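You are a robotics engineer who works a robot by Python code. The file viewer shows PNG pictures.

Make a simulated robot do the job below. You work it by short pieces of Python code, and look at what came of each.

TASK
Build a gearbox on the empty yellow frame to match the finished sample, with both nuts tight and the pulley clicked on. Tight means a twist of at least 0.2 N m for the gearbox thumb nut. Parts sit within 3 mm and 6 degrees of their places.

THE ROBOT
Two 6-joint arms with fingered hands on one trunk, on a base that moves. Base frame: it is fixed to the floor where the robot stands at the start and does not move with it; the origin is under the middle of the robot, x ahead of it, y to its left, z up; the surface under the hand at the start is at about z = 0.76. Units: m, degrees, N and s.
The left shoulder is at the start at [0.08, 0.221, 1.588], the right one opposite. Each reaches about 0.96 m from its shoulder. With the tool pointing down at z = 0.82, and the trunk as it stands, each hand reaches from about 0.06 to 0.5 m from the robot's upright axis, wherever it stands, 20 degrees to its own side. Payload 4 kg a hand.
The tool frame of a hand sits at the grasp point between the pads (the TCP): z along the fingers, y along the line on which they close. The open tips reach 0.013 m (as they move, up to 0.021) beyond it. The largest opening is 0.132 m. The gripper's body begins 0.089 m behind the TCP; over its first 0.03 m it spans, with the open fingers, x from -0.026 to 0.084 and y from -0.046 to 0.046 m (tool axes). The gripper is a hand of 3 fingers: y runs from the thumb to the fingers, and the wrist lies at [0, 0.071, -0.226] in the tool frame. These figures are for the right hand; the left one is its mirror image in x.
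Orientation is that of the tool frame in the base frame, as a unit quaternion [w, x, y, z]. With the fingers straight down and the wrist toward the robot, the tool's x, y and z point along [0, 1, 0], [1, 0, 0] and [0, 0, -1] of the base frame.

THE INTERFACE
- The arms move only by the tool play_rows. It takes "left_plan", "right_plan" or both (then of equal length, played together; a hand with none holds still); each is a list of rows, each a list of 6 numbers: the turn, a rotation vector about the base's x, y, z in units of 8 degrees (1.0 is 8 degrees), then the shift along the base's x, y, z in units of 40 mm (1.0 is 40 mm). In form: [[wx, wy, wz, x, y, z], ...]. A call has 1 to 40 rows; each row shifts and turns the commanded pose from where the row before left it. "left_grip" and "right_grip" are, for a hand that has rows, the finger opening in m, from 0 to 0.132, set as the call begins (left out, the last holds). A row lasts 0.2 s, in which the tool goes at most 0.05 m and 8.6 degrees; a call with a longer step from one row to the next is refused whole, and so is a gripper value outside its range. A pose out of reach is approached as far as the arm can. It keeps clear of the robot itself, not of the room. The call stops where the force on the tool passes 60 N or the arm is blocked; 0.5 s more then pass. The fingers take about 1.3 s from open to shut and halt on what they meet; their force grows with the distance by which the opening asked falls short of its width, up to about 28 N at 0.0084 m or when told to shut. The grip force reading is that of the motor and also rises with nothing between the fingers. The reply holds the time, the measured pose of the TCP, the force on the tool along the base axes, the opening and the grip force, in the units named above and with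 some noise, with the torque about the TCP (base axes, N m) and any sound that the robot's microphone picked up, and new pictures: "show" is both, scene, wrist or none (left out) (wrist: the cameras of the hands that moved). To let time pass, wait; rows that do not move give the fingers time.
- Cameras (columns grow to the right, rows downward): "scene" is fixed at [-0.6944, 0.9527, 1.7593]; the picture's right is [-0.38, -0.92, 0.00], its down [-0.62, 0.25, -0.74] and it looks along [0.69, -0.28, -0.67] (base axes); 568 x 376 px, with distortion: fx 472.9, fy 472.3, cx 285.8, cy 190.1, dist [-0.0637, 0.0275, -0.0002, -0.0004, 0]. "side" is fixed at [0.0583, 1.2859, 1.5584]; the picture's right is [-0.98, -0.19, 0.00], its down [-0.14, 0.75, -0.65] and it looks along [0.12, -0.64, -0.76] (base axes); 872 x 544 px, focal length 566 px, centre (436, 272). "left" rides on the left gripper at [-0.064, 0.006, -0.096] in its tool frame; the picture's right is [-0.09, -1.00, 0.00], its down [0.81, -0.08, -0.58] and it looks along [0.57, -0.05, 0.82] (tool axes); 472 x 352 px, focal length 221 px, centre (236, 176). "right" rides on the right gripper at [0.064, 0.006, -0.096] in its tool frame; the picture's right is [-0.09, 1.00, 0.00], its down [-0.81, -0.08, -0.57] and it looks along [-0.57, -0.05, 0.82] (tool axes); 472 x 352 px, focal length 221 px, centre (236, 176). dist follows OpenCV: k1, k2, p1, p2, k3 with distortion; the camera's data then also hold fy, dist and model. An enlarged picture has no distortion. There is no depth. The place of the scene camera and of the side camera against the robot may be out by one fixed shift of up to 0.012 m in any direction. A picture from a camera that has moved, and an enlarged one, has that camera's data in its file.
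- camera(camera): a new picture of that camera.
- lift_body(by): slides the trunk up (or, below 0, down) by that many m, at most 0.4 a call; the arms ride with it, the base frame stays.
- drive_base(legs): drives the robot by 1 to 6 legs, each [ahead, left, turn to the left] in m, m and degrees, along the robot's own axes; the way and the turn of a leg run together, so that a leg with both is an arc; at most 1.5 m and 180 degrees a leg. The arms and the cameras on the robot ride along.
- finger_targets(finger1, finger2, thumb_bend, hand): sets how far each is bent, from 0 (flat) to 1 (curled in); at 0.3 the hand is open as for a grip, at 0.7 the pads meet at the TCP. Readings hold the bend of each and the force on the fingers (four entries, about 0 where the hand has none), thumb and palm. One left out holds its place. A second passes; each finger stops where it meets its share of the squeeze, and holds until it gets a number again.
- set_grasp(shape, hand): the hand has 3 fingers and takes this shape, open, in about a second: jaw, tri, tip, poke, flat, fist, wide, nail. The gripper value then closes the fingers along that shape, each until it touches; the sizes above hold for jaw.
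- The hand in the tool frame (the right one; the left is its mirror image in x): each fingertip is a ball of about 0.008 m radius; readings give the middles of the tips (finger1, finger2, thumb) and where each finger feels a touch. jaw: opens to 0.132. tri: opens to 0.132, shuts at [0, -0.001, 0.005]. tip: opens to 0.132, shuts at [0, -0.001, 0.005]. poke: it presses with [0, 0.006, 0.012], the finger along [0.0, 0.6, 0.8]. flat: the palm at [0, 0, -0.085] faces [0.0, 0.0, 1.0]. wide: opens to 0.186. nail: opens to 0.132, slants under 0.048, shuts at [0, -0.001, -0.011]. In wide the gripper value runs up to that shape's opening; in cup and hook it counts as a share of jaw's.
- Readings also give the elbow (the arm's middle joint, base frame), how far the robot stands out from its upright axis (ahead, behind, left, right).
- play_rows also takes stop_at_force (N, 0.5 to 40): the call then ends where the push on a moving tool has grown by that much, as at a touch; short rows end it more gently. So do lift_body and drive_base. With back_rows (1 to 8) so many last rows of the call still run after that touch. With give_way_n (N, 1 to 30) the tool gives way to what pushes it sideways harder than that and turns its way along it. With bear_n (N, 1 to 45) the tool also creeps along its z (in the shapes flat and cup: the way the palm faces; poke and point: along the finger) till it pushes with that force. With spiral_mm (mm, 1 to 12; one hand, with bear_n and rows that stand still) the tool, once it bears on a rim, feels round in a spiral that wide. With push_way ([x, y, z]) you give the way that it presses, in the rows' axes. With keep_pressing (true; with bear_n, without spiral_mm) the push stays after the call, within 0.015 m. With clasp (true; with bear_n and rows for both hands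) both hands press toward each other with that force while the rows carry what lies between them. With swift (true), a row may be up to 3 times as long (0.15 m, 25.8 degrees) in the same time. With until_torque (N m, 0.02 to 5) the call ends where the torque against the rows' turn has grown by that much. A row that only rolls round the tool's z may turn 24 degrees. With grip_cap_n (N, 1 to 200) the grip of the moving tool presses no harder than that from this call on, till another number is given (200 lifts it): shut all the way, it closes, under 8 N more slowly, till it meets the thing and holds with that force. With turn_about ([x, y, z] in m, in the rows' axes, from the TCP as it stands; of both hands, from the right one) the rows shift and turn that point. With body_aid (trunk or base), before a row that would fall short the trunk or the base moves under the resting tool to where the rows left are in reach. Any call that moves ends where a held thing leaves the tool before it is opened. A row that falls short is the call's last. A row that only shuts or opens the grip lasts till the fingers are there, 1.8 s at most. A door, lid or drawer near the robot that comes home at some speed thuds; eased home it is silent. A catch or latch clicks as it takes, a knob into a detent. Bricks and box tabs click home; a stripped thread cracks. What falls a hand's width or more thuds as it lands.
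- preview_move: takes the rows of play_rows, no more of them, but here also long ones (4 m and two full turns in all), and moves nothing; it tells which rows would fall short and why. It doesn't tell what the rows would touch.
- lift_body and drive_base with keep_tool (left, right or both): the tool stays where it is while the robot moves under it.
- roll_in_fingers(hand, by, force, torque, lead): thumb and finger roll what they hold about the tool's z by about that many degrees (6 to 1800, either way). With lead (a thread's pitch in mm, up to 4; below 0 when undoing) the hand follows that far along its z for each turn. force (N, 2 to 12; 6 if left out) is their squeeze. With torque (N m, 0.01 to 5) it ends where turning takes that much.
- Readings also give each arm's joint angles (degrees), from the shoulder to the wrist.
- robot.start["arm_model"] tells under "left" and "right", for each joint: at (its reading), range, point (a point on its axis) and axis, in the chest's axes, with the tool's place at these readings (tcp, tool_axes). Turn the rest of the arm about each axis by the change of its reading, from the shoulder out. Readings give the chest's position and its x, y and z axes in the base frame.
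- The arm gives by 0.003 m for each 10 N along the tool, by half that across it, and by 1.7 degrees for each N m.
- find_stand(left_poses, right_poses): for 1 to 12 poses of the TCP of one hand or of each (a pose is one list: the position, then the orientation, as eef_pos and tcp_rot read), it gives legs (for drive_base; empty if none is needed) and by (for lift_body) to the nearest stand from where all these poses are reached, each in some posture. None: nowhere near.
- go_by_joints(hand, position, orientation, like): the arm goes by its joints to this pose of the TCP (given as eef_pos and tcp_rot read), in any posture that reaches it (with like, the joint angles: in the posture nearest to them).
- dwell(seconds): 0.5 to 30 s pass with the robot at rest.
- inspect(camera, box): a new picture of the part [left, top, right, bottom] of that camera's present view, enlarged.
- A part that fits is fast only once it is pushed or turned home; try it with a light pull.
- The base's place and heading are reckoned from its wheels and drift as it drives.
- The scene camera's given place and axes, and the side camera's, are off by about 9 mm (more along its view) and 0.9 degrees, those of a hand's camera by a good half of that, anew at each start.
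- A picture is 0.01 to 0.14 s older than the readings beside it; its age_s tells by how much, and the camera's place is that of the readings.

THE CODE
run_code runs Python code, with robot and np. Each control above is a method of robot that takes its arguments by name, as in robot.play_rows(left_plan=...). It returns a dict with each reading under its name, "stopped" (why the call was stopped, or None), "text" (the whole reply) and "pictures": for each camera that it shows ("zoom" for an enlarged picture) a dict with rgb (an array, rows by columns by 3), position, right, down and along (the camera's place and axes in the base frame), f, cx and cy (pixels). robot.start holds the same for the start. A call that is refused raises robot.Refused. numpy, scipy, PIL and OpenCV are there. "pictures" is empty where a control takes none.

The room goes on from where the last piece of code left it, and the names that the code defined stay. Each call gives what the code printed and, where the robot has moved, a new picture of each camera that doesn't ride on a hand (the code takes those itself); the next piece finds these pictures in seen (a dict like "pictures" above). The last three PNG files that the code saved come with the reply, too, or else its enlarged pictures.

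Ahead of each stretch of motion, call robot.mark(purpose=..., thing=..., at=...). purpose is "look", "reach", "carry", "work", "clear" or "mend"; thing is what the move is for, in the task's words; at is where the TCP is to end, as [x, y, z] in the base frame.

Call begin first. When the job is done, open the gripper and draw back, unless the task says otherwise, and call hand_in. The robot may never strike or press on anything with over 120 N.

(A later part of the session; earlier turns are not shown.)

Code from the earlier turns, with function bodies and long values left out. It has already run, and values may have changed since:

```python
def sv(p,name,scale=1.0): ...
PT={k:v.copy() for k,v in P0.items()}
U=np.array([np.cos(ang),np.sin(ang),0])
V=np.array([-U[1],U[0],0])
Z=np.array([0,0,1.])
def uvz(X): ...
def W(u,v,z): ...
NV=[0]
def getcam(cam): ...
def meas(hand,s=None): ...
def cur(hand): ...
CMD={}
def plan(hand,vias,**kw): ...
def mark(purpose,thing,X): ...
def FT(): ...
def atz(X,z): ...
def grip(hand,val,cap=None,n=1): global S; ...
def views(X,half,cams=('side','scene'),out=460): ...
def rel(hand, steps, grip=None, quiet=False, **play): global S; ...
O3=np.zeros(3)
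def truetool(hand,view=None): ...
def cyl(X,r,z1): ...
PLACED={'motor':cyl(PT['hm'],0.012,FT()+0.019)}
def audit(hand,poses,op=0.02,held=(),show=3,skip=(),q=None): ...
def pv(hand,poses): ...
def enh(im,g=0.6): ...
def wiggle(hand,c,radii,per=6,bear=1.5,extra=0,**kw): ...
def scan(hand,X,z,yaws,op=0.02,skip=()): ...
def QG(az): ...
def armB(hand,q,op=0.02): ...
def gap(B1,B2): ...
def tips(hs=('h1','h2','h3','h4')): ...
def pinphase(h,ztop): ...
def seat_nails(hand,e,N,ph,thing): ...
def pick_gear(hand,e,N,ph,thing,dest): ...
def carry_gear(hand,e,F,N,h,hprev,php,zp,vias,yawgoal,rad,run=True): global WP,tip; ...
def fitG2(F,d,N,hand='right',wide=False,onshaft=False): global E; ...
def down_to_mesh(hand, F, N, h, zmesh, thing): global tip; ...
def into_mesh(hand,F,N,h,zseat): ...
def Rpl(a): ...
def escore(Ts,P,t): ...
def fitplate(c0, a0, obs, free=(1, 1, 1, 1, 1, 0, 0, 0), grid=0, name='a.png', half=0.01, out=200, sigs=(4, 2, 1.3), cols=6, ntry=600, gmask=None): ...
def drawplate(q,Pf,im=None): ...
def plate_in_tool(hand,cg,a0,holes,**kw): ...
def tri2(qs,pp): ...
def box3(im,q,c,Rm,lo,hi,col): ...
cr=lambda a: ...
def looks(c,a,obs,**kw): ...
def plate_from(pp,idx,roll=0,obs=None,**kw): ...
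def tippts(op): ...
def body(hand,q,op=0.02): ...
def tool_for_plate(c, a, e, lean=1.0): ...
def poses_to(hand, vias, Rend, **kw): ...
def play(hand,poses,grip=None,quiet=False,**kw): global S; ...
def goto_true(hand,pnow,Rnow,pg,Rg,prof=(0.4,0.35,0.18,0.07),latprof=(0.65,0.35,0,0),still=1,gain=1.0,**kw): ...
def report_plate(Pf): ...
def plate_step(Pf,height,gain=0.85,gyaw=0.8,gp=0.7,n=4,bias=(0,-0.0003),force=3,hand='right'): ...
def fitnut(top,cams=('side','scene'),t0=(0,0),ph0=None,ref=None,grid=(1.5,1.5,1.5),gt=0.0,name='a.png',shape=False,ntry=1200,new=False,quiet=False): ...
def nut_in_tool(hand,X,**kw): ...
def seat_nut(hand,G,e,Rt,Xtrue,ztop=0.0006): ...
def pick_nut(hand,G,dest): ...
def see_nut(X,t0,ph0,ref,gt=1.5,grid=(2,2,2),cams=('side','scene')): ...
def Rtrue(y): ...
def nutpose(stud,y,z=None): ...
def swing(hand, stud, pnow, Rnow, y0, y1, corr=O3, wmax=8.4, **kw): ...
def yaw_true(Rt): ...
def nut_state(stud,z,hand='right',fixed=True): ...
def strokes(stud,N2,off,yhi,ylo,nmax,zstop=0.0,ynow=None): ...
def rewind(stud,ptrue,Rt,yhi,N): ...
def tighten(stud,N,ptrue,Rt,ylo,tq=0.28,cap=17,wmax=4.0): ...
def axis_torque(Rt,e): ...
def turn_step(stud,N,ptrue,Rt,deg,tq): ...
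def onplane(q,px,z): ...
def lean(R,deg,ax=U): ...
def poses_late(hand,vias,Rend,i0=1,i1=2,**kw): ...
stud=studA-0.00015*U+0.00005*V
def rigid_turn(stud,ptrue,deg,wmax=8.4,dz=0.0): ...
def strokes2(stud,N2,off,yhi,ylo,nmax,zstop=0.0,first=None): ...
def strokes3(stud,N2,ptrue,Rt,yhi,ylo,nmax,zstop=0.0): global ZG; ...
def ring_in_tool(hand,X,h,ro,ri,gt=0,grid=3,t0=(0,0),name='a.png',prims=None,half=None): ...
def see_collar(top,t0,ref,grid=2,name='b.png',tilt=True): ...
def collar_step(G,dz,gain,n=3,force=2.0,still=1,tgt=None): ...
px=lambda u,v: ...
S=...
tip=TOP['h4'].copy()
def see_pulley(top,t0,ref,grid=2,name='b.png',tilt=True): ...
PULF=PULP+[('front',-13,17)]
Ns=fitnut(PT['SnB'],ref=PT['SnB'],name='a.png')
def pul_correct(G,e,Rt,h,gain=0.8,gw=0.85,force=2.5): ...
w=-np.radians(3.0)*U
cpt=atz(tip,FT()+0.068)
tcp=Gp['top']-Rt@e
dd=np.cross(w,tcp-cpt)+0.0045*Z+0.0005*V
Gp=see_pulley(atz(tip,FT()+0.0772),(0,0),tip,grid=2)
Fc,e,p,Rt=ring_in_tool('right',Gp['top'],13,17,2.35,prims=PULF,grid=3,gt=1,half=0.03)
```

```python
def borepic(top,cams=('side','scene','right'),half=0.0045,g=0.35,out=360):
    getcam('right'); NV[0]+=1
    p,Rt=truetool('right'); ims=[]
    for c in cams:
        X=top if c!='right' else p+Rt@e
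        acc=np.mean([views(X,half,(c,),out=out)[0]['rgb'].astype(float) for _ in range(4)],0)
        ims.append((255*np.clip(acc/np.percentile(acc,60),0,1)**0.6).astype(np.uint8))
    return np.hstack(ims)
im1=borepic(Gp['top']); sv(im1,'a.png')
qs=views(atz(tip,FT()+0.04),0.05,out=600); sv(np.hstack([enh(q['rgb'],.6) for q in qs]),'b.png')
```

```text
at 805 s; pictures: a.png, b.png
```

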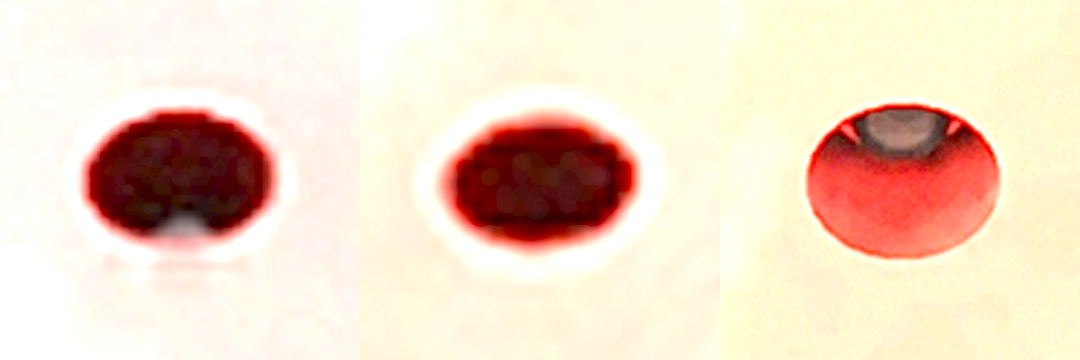

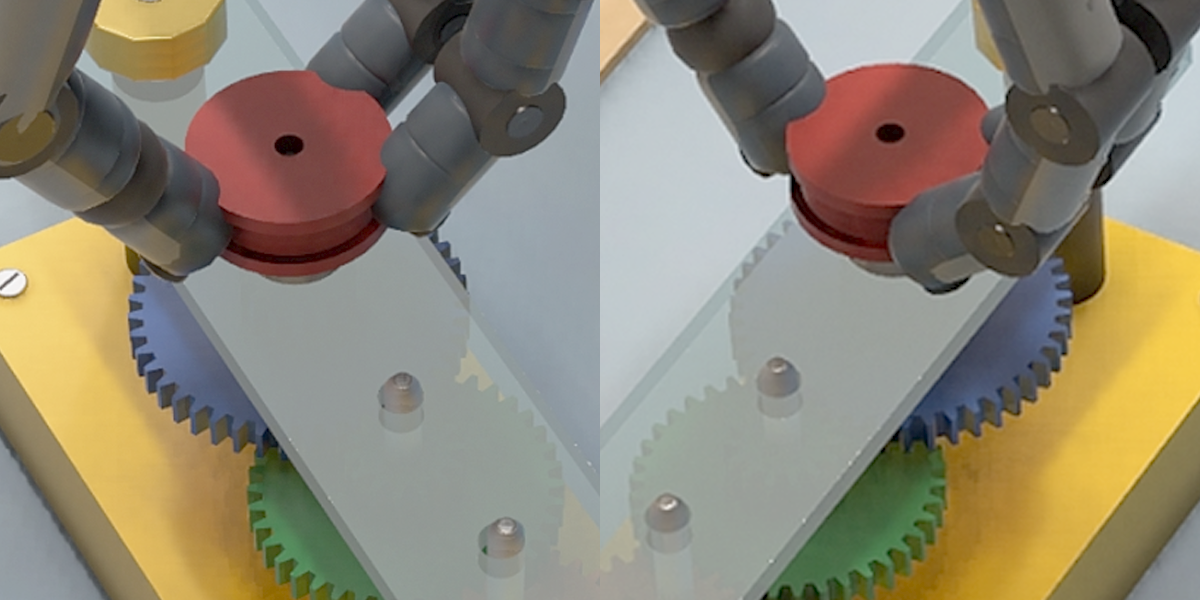

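```python
mark('work','pulley',cur('right')[:3]-0.003*Z)
rel('right',[(-0.0017*Z-0.0003*U,O3),(-0.0017*Z-0.0002*U,O3),(O3,O3)])
Gp=see_pulley(atz(tip,FT()+0.0766),(0,0),tip,grid=2)
mark('clear','pulley',cur('right')[:3]+0.04*Z)
grip('right',0.048)
Gp=see_pulley(atz(tip,FT()+0.0766),(0,0),tip,grid=2)
Fc,e,p,Rt=ring_in_tool('right',Gp['top'],13,17,2.35,prims=PULF,grid=3,gt=1,half=0.03)
sv(borepic(Gp['top']),'c.png')
```

```text
t=805.3 stop=None uvz=[-0.3902  0.5901  0.8591] yaw=179.9 tilt=[-0.12 -0.82] F=[-0.7 -1.1  2.6] T=[-0.02, 0.03, 0.0] open=0.0228 gf=12.0 ff=[7.6, 8.5, 0.0, 0.0, 11.5, 0.0] tips=[[11.3, 16.8, 3.4], [-11.4, 17.2, 4.0], [0.7, -18.3, 2.8]] q=[-56.1, 6.7, 0.0, 109.2, -31.8, -91.3, -131.3] trunk=[-0.591, 0.249]
   extra {'right_touch': [[0.0098, 0.014, 0.0053], [-0.01, 0.0141, 0.0051], [0.0002, -0.0147, 0.003]], "right joints allow a turn about the tool's z of": [40.0, -40.0]}
pulley top [0.81 0.14 2.47] foot [  0.52   0.2  -10.53] tilt [ 1.26 -0.23] 0.57 top over frame 76.59
t=806.5 stop=None uvz=[-0.39   0.589  0.858] yaw=179.9 tilt=[-0.02 -0.77] F=[ 0.4 -0.9  0.3] T=[-0.01, 0.0, -0.03] open=0.0486 gf=0.0 ff=[0.1, 0.1, 0.1, 0.0, 0.0, 0.0] tips=[[11.9, 32.0, 4.8], [-11.9, 32.9, 5.3], [0.1, -33.2, 5.0]] q=[-56.2, 6.6, 0.0, 109.1, -31.9, -91.1, -131.2] trunk=[-0.591, 0.249]
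   extra {'left_mean force': [0.27, 0.13, 0.13], 'right_mean force': [-0.66, 0.3, 1.61], "right joints allow a turn about the tool's z of": [40.0, -40.0]}
pulley top [ 0.22 -0.25  2.49] foot [  0.04  -0.07 -10.5 ] tilt [ 0.81 -0.79] 0.75 top over frame 76.61
   in tool [-0.91  1.6  -5.03] axis in tool [1.13 1.06] tilt [ 1.03 -0.36] off [-0.42 -0.9  -0.42] score 0.65
at 807 s; pictures: scene, side, b.png, a.png, c.png
```

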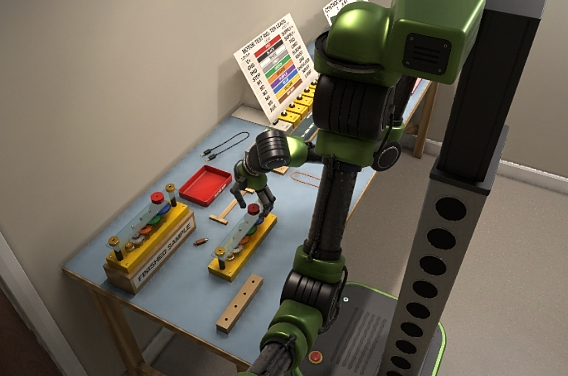

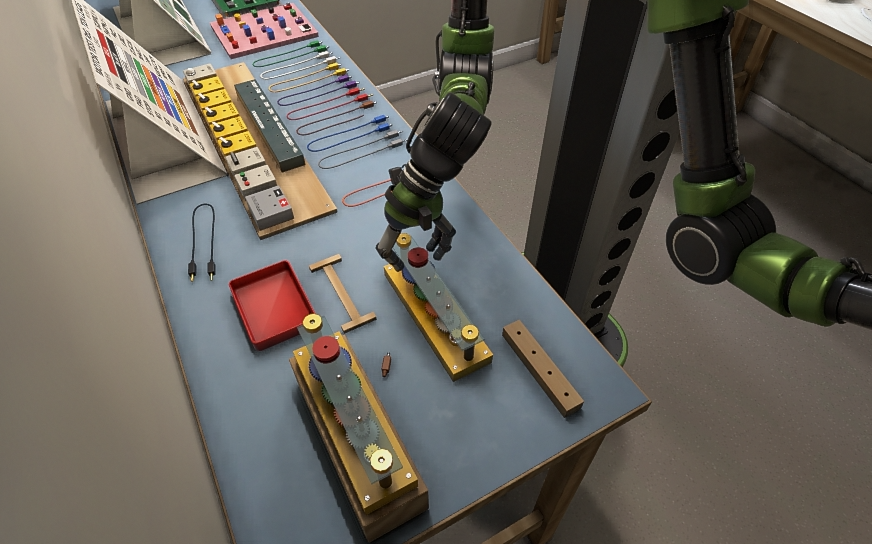

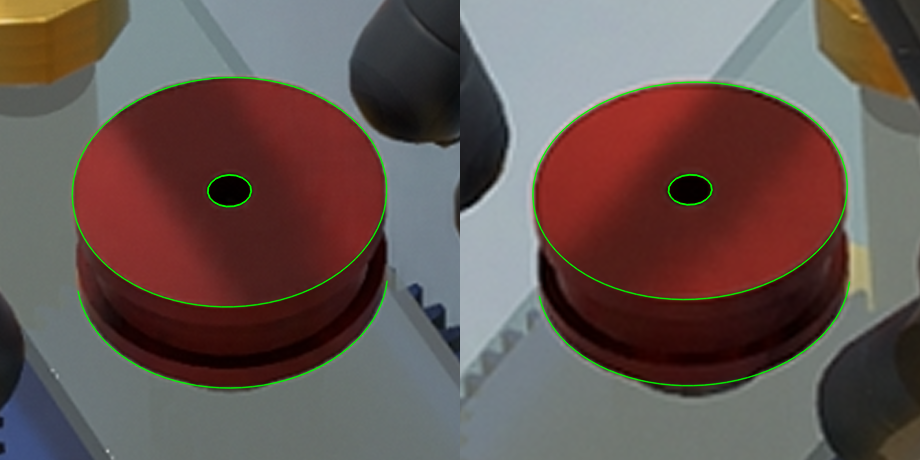

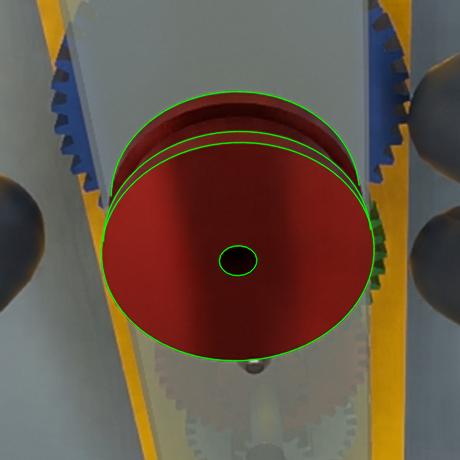

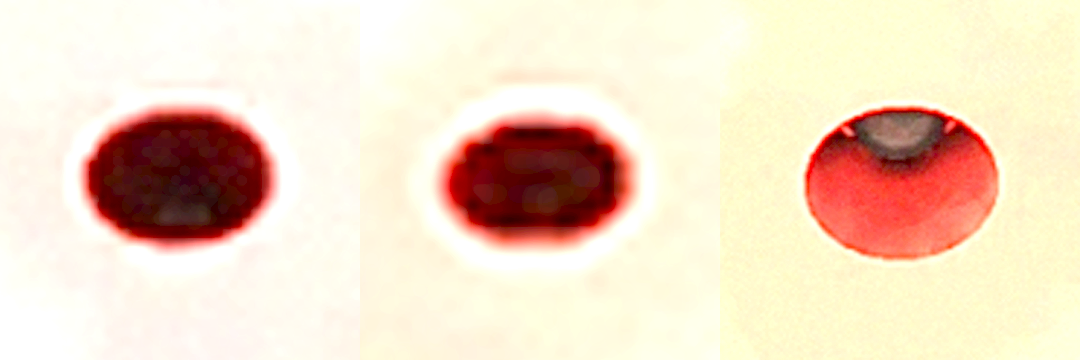

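```python
p0r,R0r=meas('right'); CMD['right']=(p0r,R0r); c0=cur('right')
up=[(p0r+0.008*Z,R0r),(p0r+0.024*Z,R0r)]
CMD['right']=up[-1]
endP=W(-0.22,0.58,0.95)
ps=up+plan('right',[(c0[:3]+0.06*Z,c0[3]),(endP,152)],vmax=0.035,rad=[0.02])
CMD['right']=(p0r,R0r)
print(len(ps),pv('right',ps)); PLACED['pulley']=cyl(tip,0.017,FT()+0.0766); audit('right',ps,0.07,show=2,skip=('table',))
if pv('right',ps).startswith('every'):
    mark('clear','pulley',endP); play('right',ps,grip=0.07)
mid=W(-0.448,0.588,FT()+0.035); smid=atz((PT['SnA']+PT['SnB'])/2,PT['SnA'][2]-0.034)
a=views(mid,0.15,out=700); b=views(smid,0.15,out=700)
sv(np.vstack([np.hstack([enh(q['rgb'],.75) for q in a]),np.hstack([enh(q['rgb'],.75) for q in b])]),'a.png')
```

```text
10 every row is in reach
0 [-0.39   0.589  0.866] [ -56    8    0  109  -32  -92 -132] dq 1 0.0 (18, 'pulley', 14)  other arm 190
2 [-0.39   0.589  0.898] [ -56    9    0  112  -32  -96 -135] dq 2 0.0 (32, 'pulley', 14)  other arm 182
4 [-0.342  0.586  0.927] [ -53    7    0  121  -35 -104 -135] dq 4 0.0 (62, 'pulley', 7)  other arm 190
6 [-0.28   0.583  0.939] [ -48    3    0  129  -38 -109 -134] dq 4 0.0 (81, 'nB', 7)  other arm 217
8 [-0.229  0.58   0.948] [ -43    0    0  134  -40 -112 -134] dq 2 0.0 (109, 'nB', 7)  other arm 245
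9 [-0.22  0.58  0.95] [ -42   -1    0  135  -41 -112 -134] dq 1 0.0 (115, 'nB', 7)  other arm 249
10 rows
t=809.1 stop=None uvz=[-0.2198  0.5817  0.9487] yaw=152.0 tilt=[-0.04  0.22] F=[ 0.1  0.1 -0.1] T=[0.02, 0.01, 0.05] open=0.0692 gf=0.0 ff=[0.0, 0.0, 0.0, 0.0, 0.0, 0.1] tips=[[12.2, 43.0, 5.2], [-11.9, 43.4, 4.8], [0.6, -44.1, 4.5]] q=[-42.0, -1.6, 0.0, 135.9, -40.8, -112.1, -133.2] trunk=[-0.591, 0.249]
   extra {"right joints allow a turn about the tool's z of": [0.0, -50.0]}
at 809 s; pictures: scene, side, a.png
```

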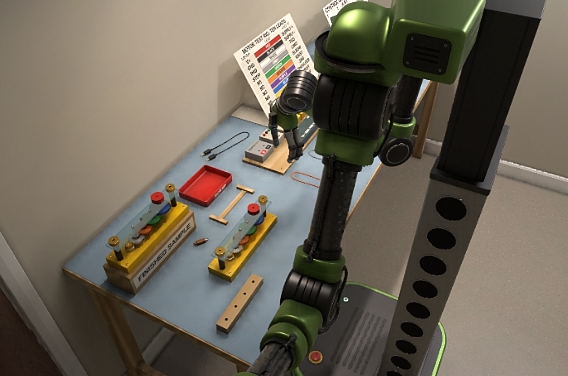

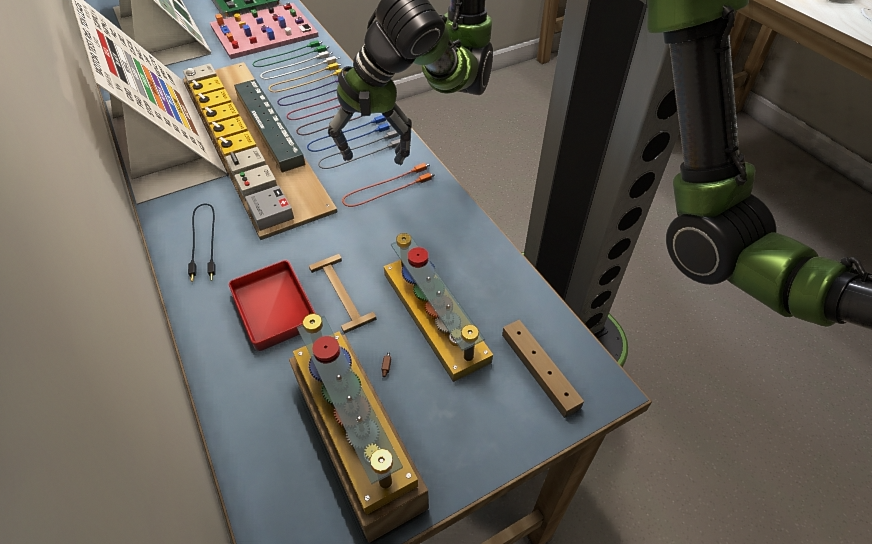

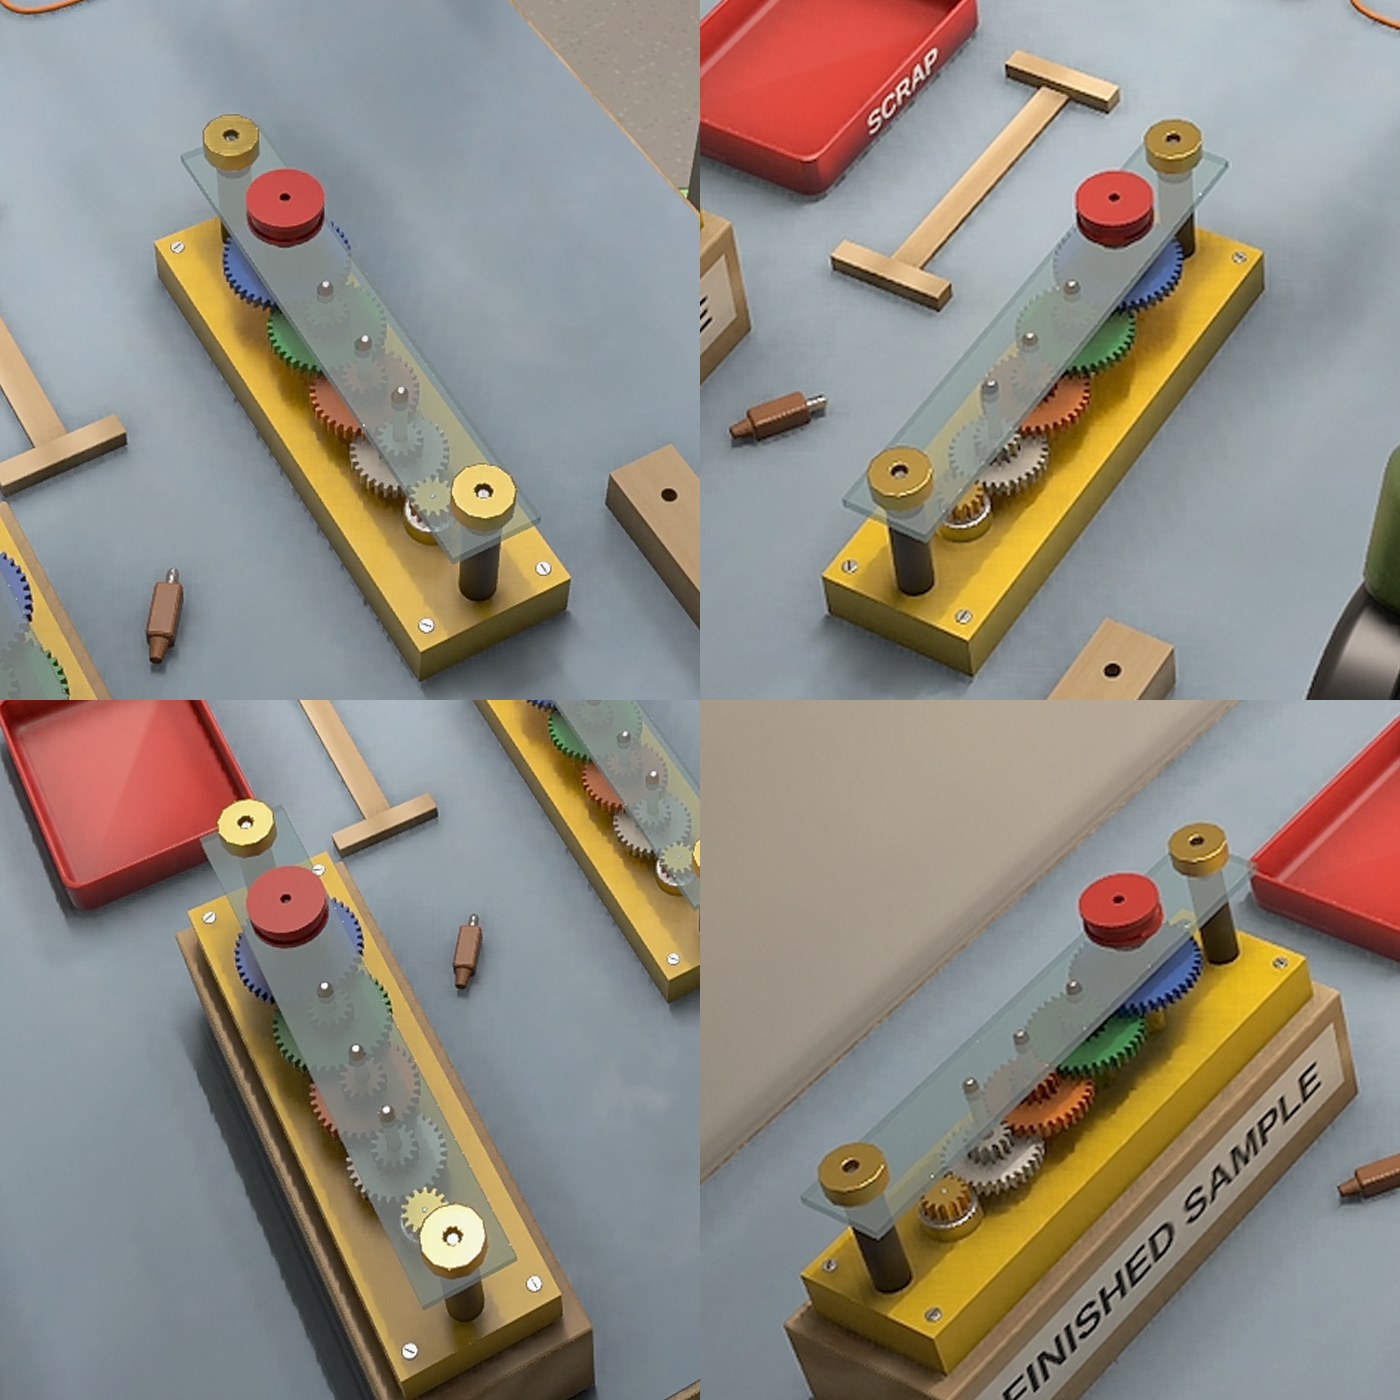

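```python
NA=see_nut(atz(stud,FT()+0.0688),(0,0),None,stud,gt=0,grid=(0.6,0.6,1.5))
NB=see_nut(atz(PT['stB'],FT()+0.0688),(0,0),None,PT['stB'],gt=0,grid=(0.6,0.6,1.5))
Gp=see_pulley(atz(tip,FT()+0.0766),(0,0),PT['h4'],grid=1)
tips(('h1','h2','h3'))
print('pulley over nuts',(Gp['top'][2]-NA['top'][2])*1000,(Gp['top'][2]-NB['top'][2])*1000)
now=robot.camera(camera='side')['pictures']['side']['rgb']; st0=robot.start['pictures']['side']['rgb']
sv(np.vstack([st0,now]),'a.png')
now2=robot.camera(camera='scene')['pictures']['scene']['rgb']; st2=robot.start['pictures']['scene']['rgb']
sv(np.hstack([st2,now2]),'c.png',1.5)
# close views of the two trains, same offsets
off_=atz((PT['SnA']+PT['SnB'])/2,Ns['top'][2])-atz((PT['stA']+PT['stB'])/2,NB['top'][2])
rows_=[]
for o in (O3,off_):
    rows_.append(np.hstack([enh(views(W(u,0.588,FT()+0.025)+o,0.055,('scene',),out=600)[0]['rgb'],.65) for u in(-0.495,-0.405)]))
sv(np.vstack(rows_),'b.png')
```

```text
nut top [-0.01 -0.15  3.06] foot [ -0.01  -0.15 -11.94] tilt [0. 0.] phase 2.5 score 0.69 top over frame 69.03
nut top [-0.01  0.02  2.89] foot [ -0.01   0.02 -12.11] tilt [0. 0.] phase -12.2 score 0.77 top over frame 68.79
pulley top [ 0.63 -0.63 76.6 ] foot [ 0.48 -0.46 63.61] tilt [ 0.64 -0.74] 0.8 top over frame 76.62
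h1 [ 0.07 -0.42 57.96] 0.58
h2 [-0.7  -0.43 58.  ] 0.54
h3 [-0.46 -0.32 57.8 ] 0.6
pulley over nuts 7.589149309116139 7.826654116850684
at 809 s; pictures: a.png, c.png, b.png
```

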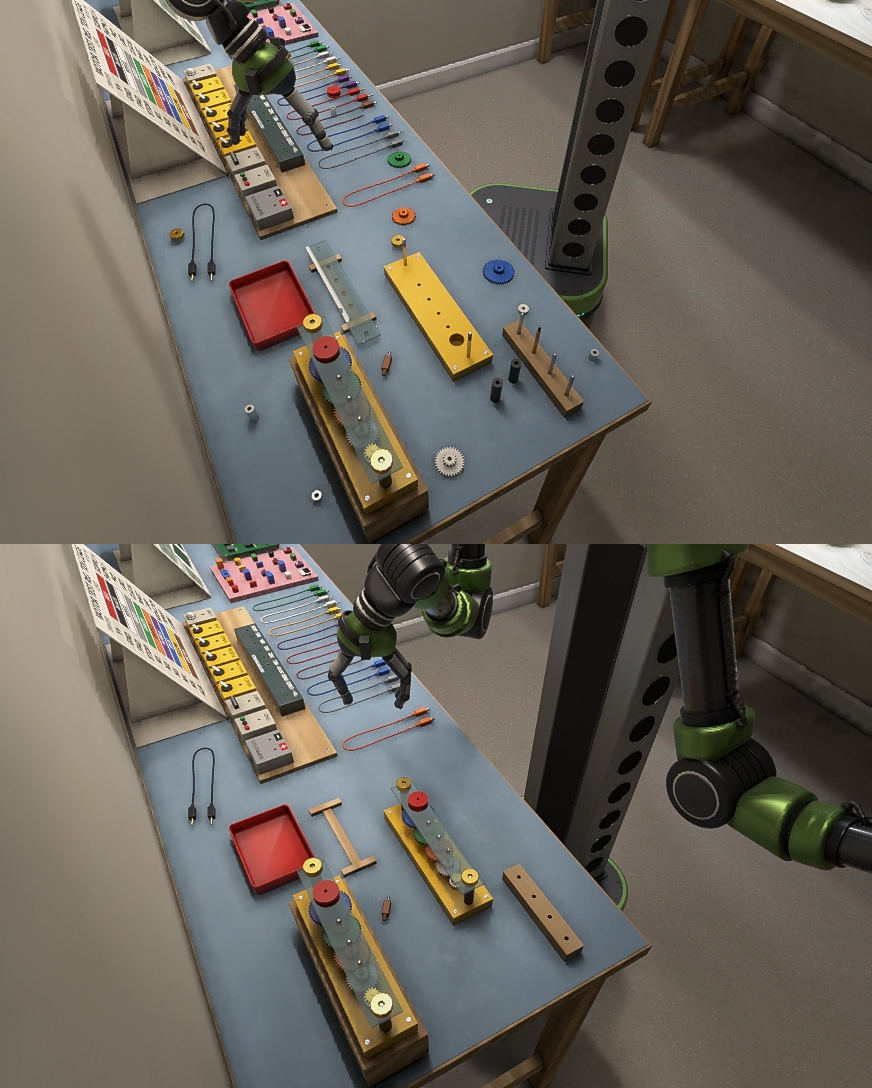

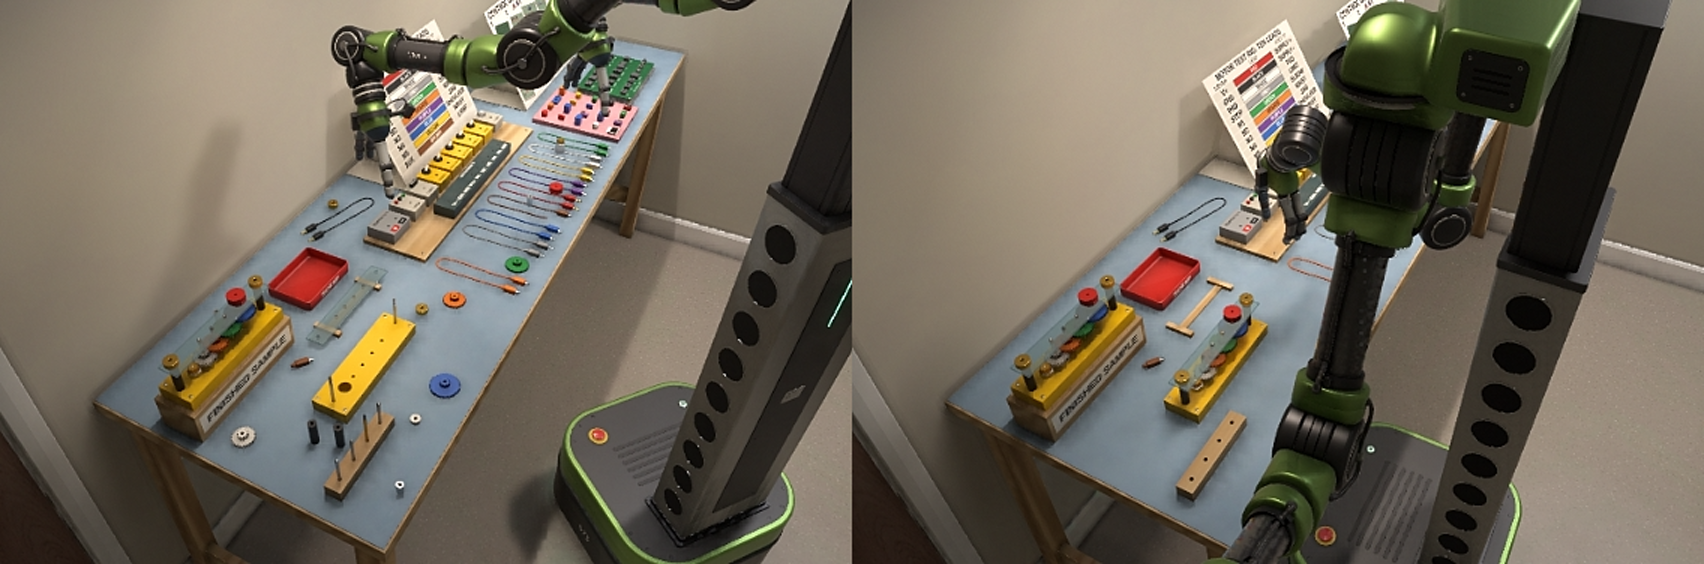

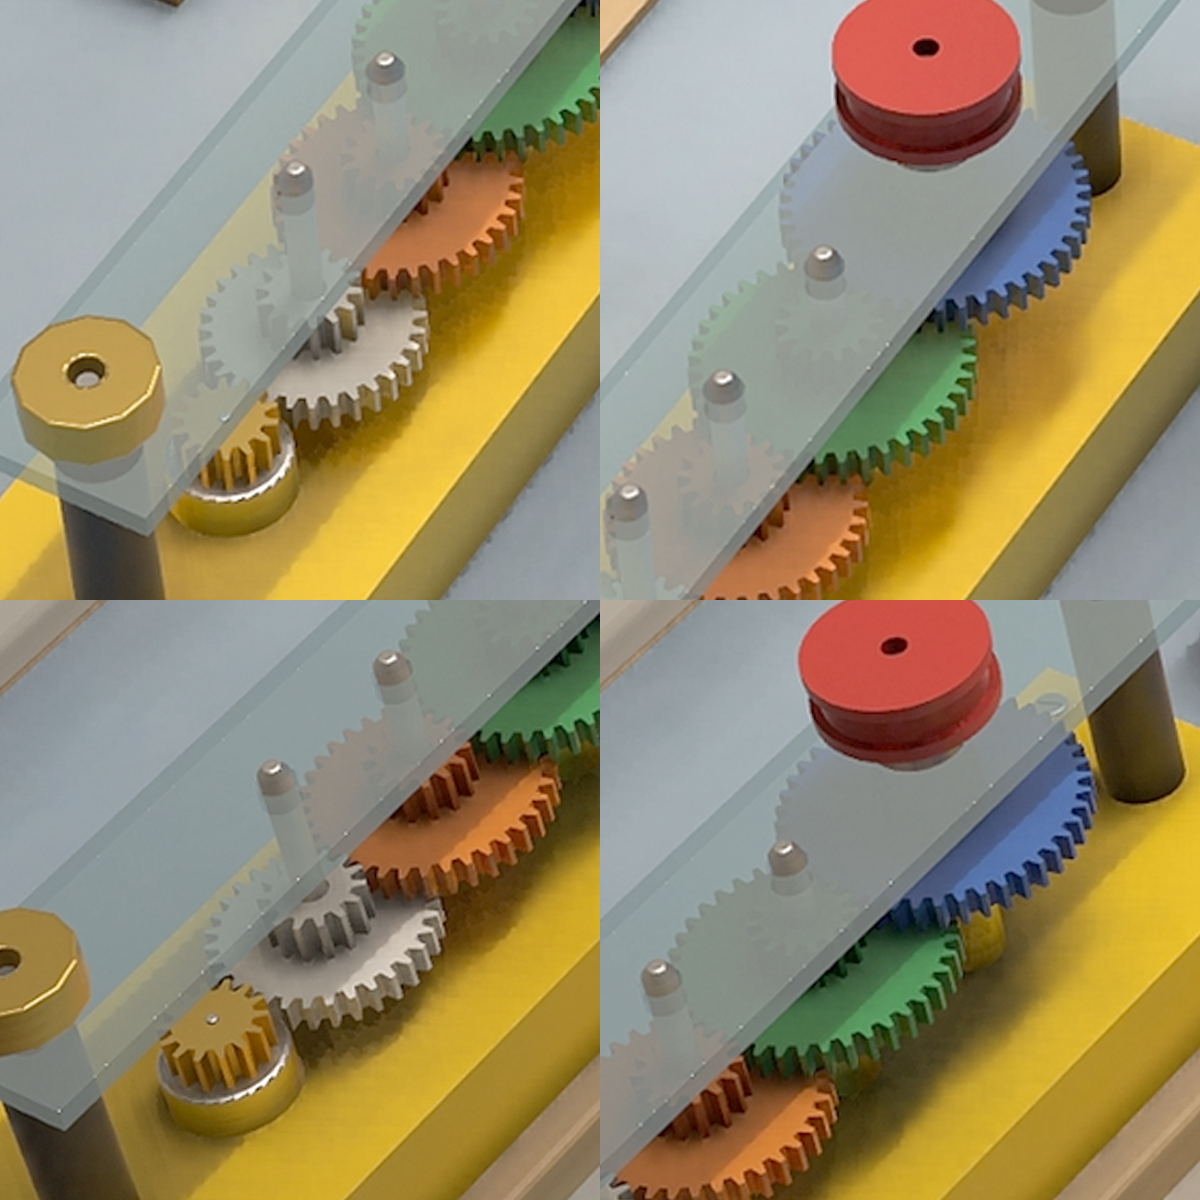

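Request:
hand_in()

```text
Handed in.
```

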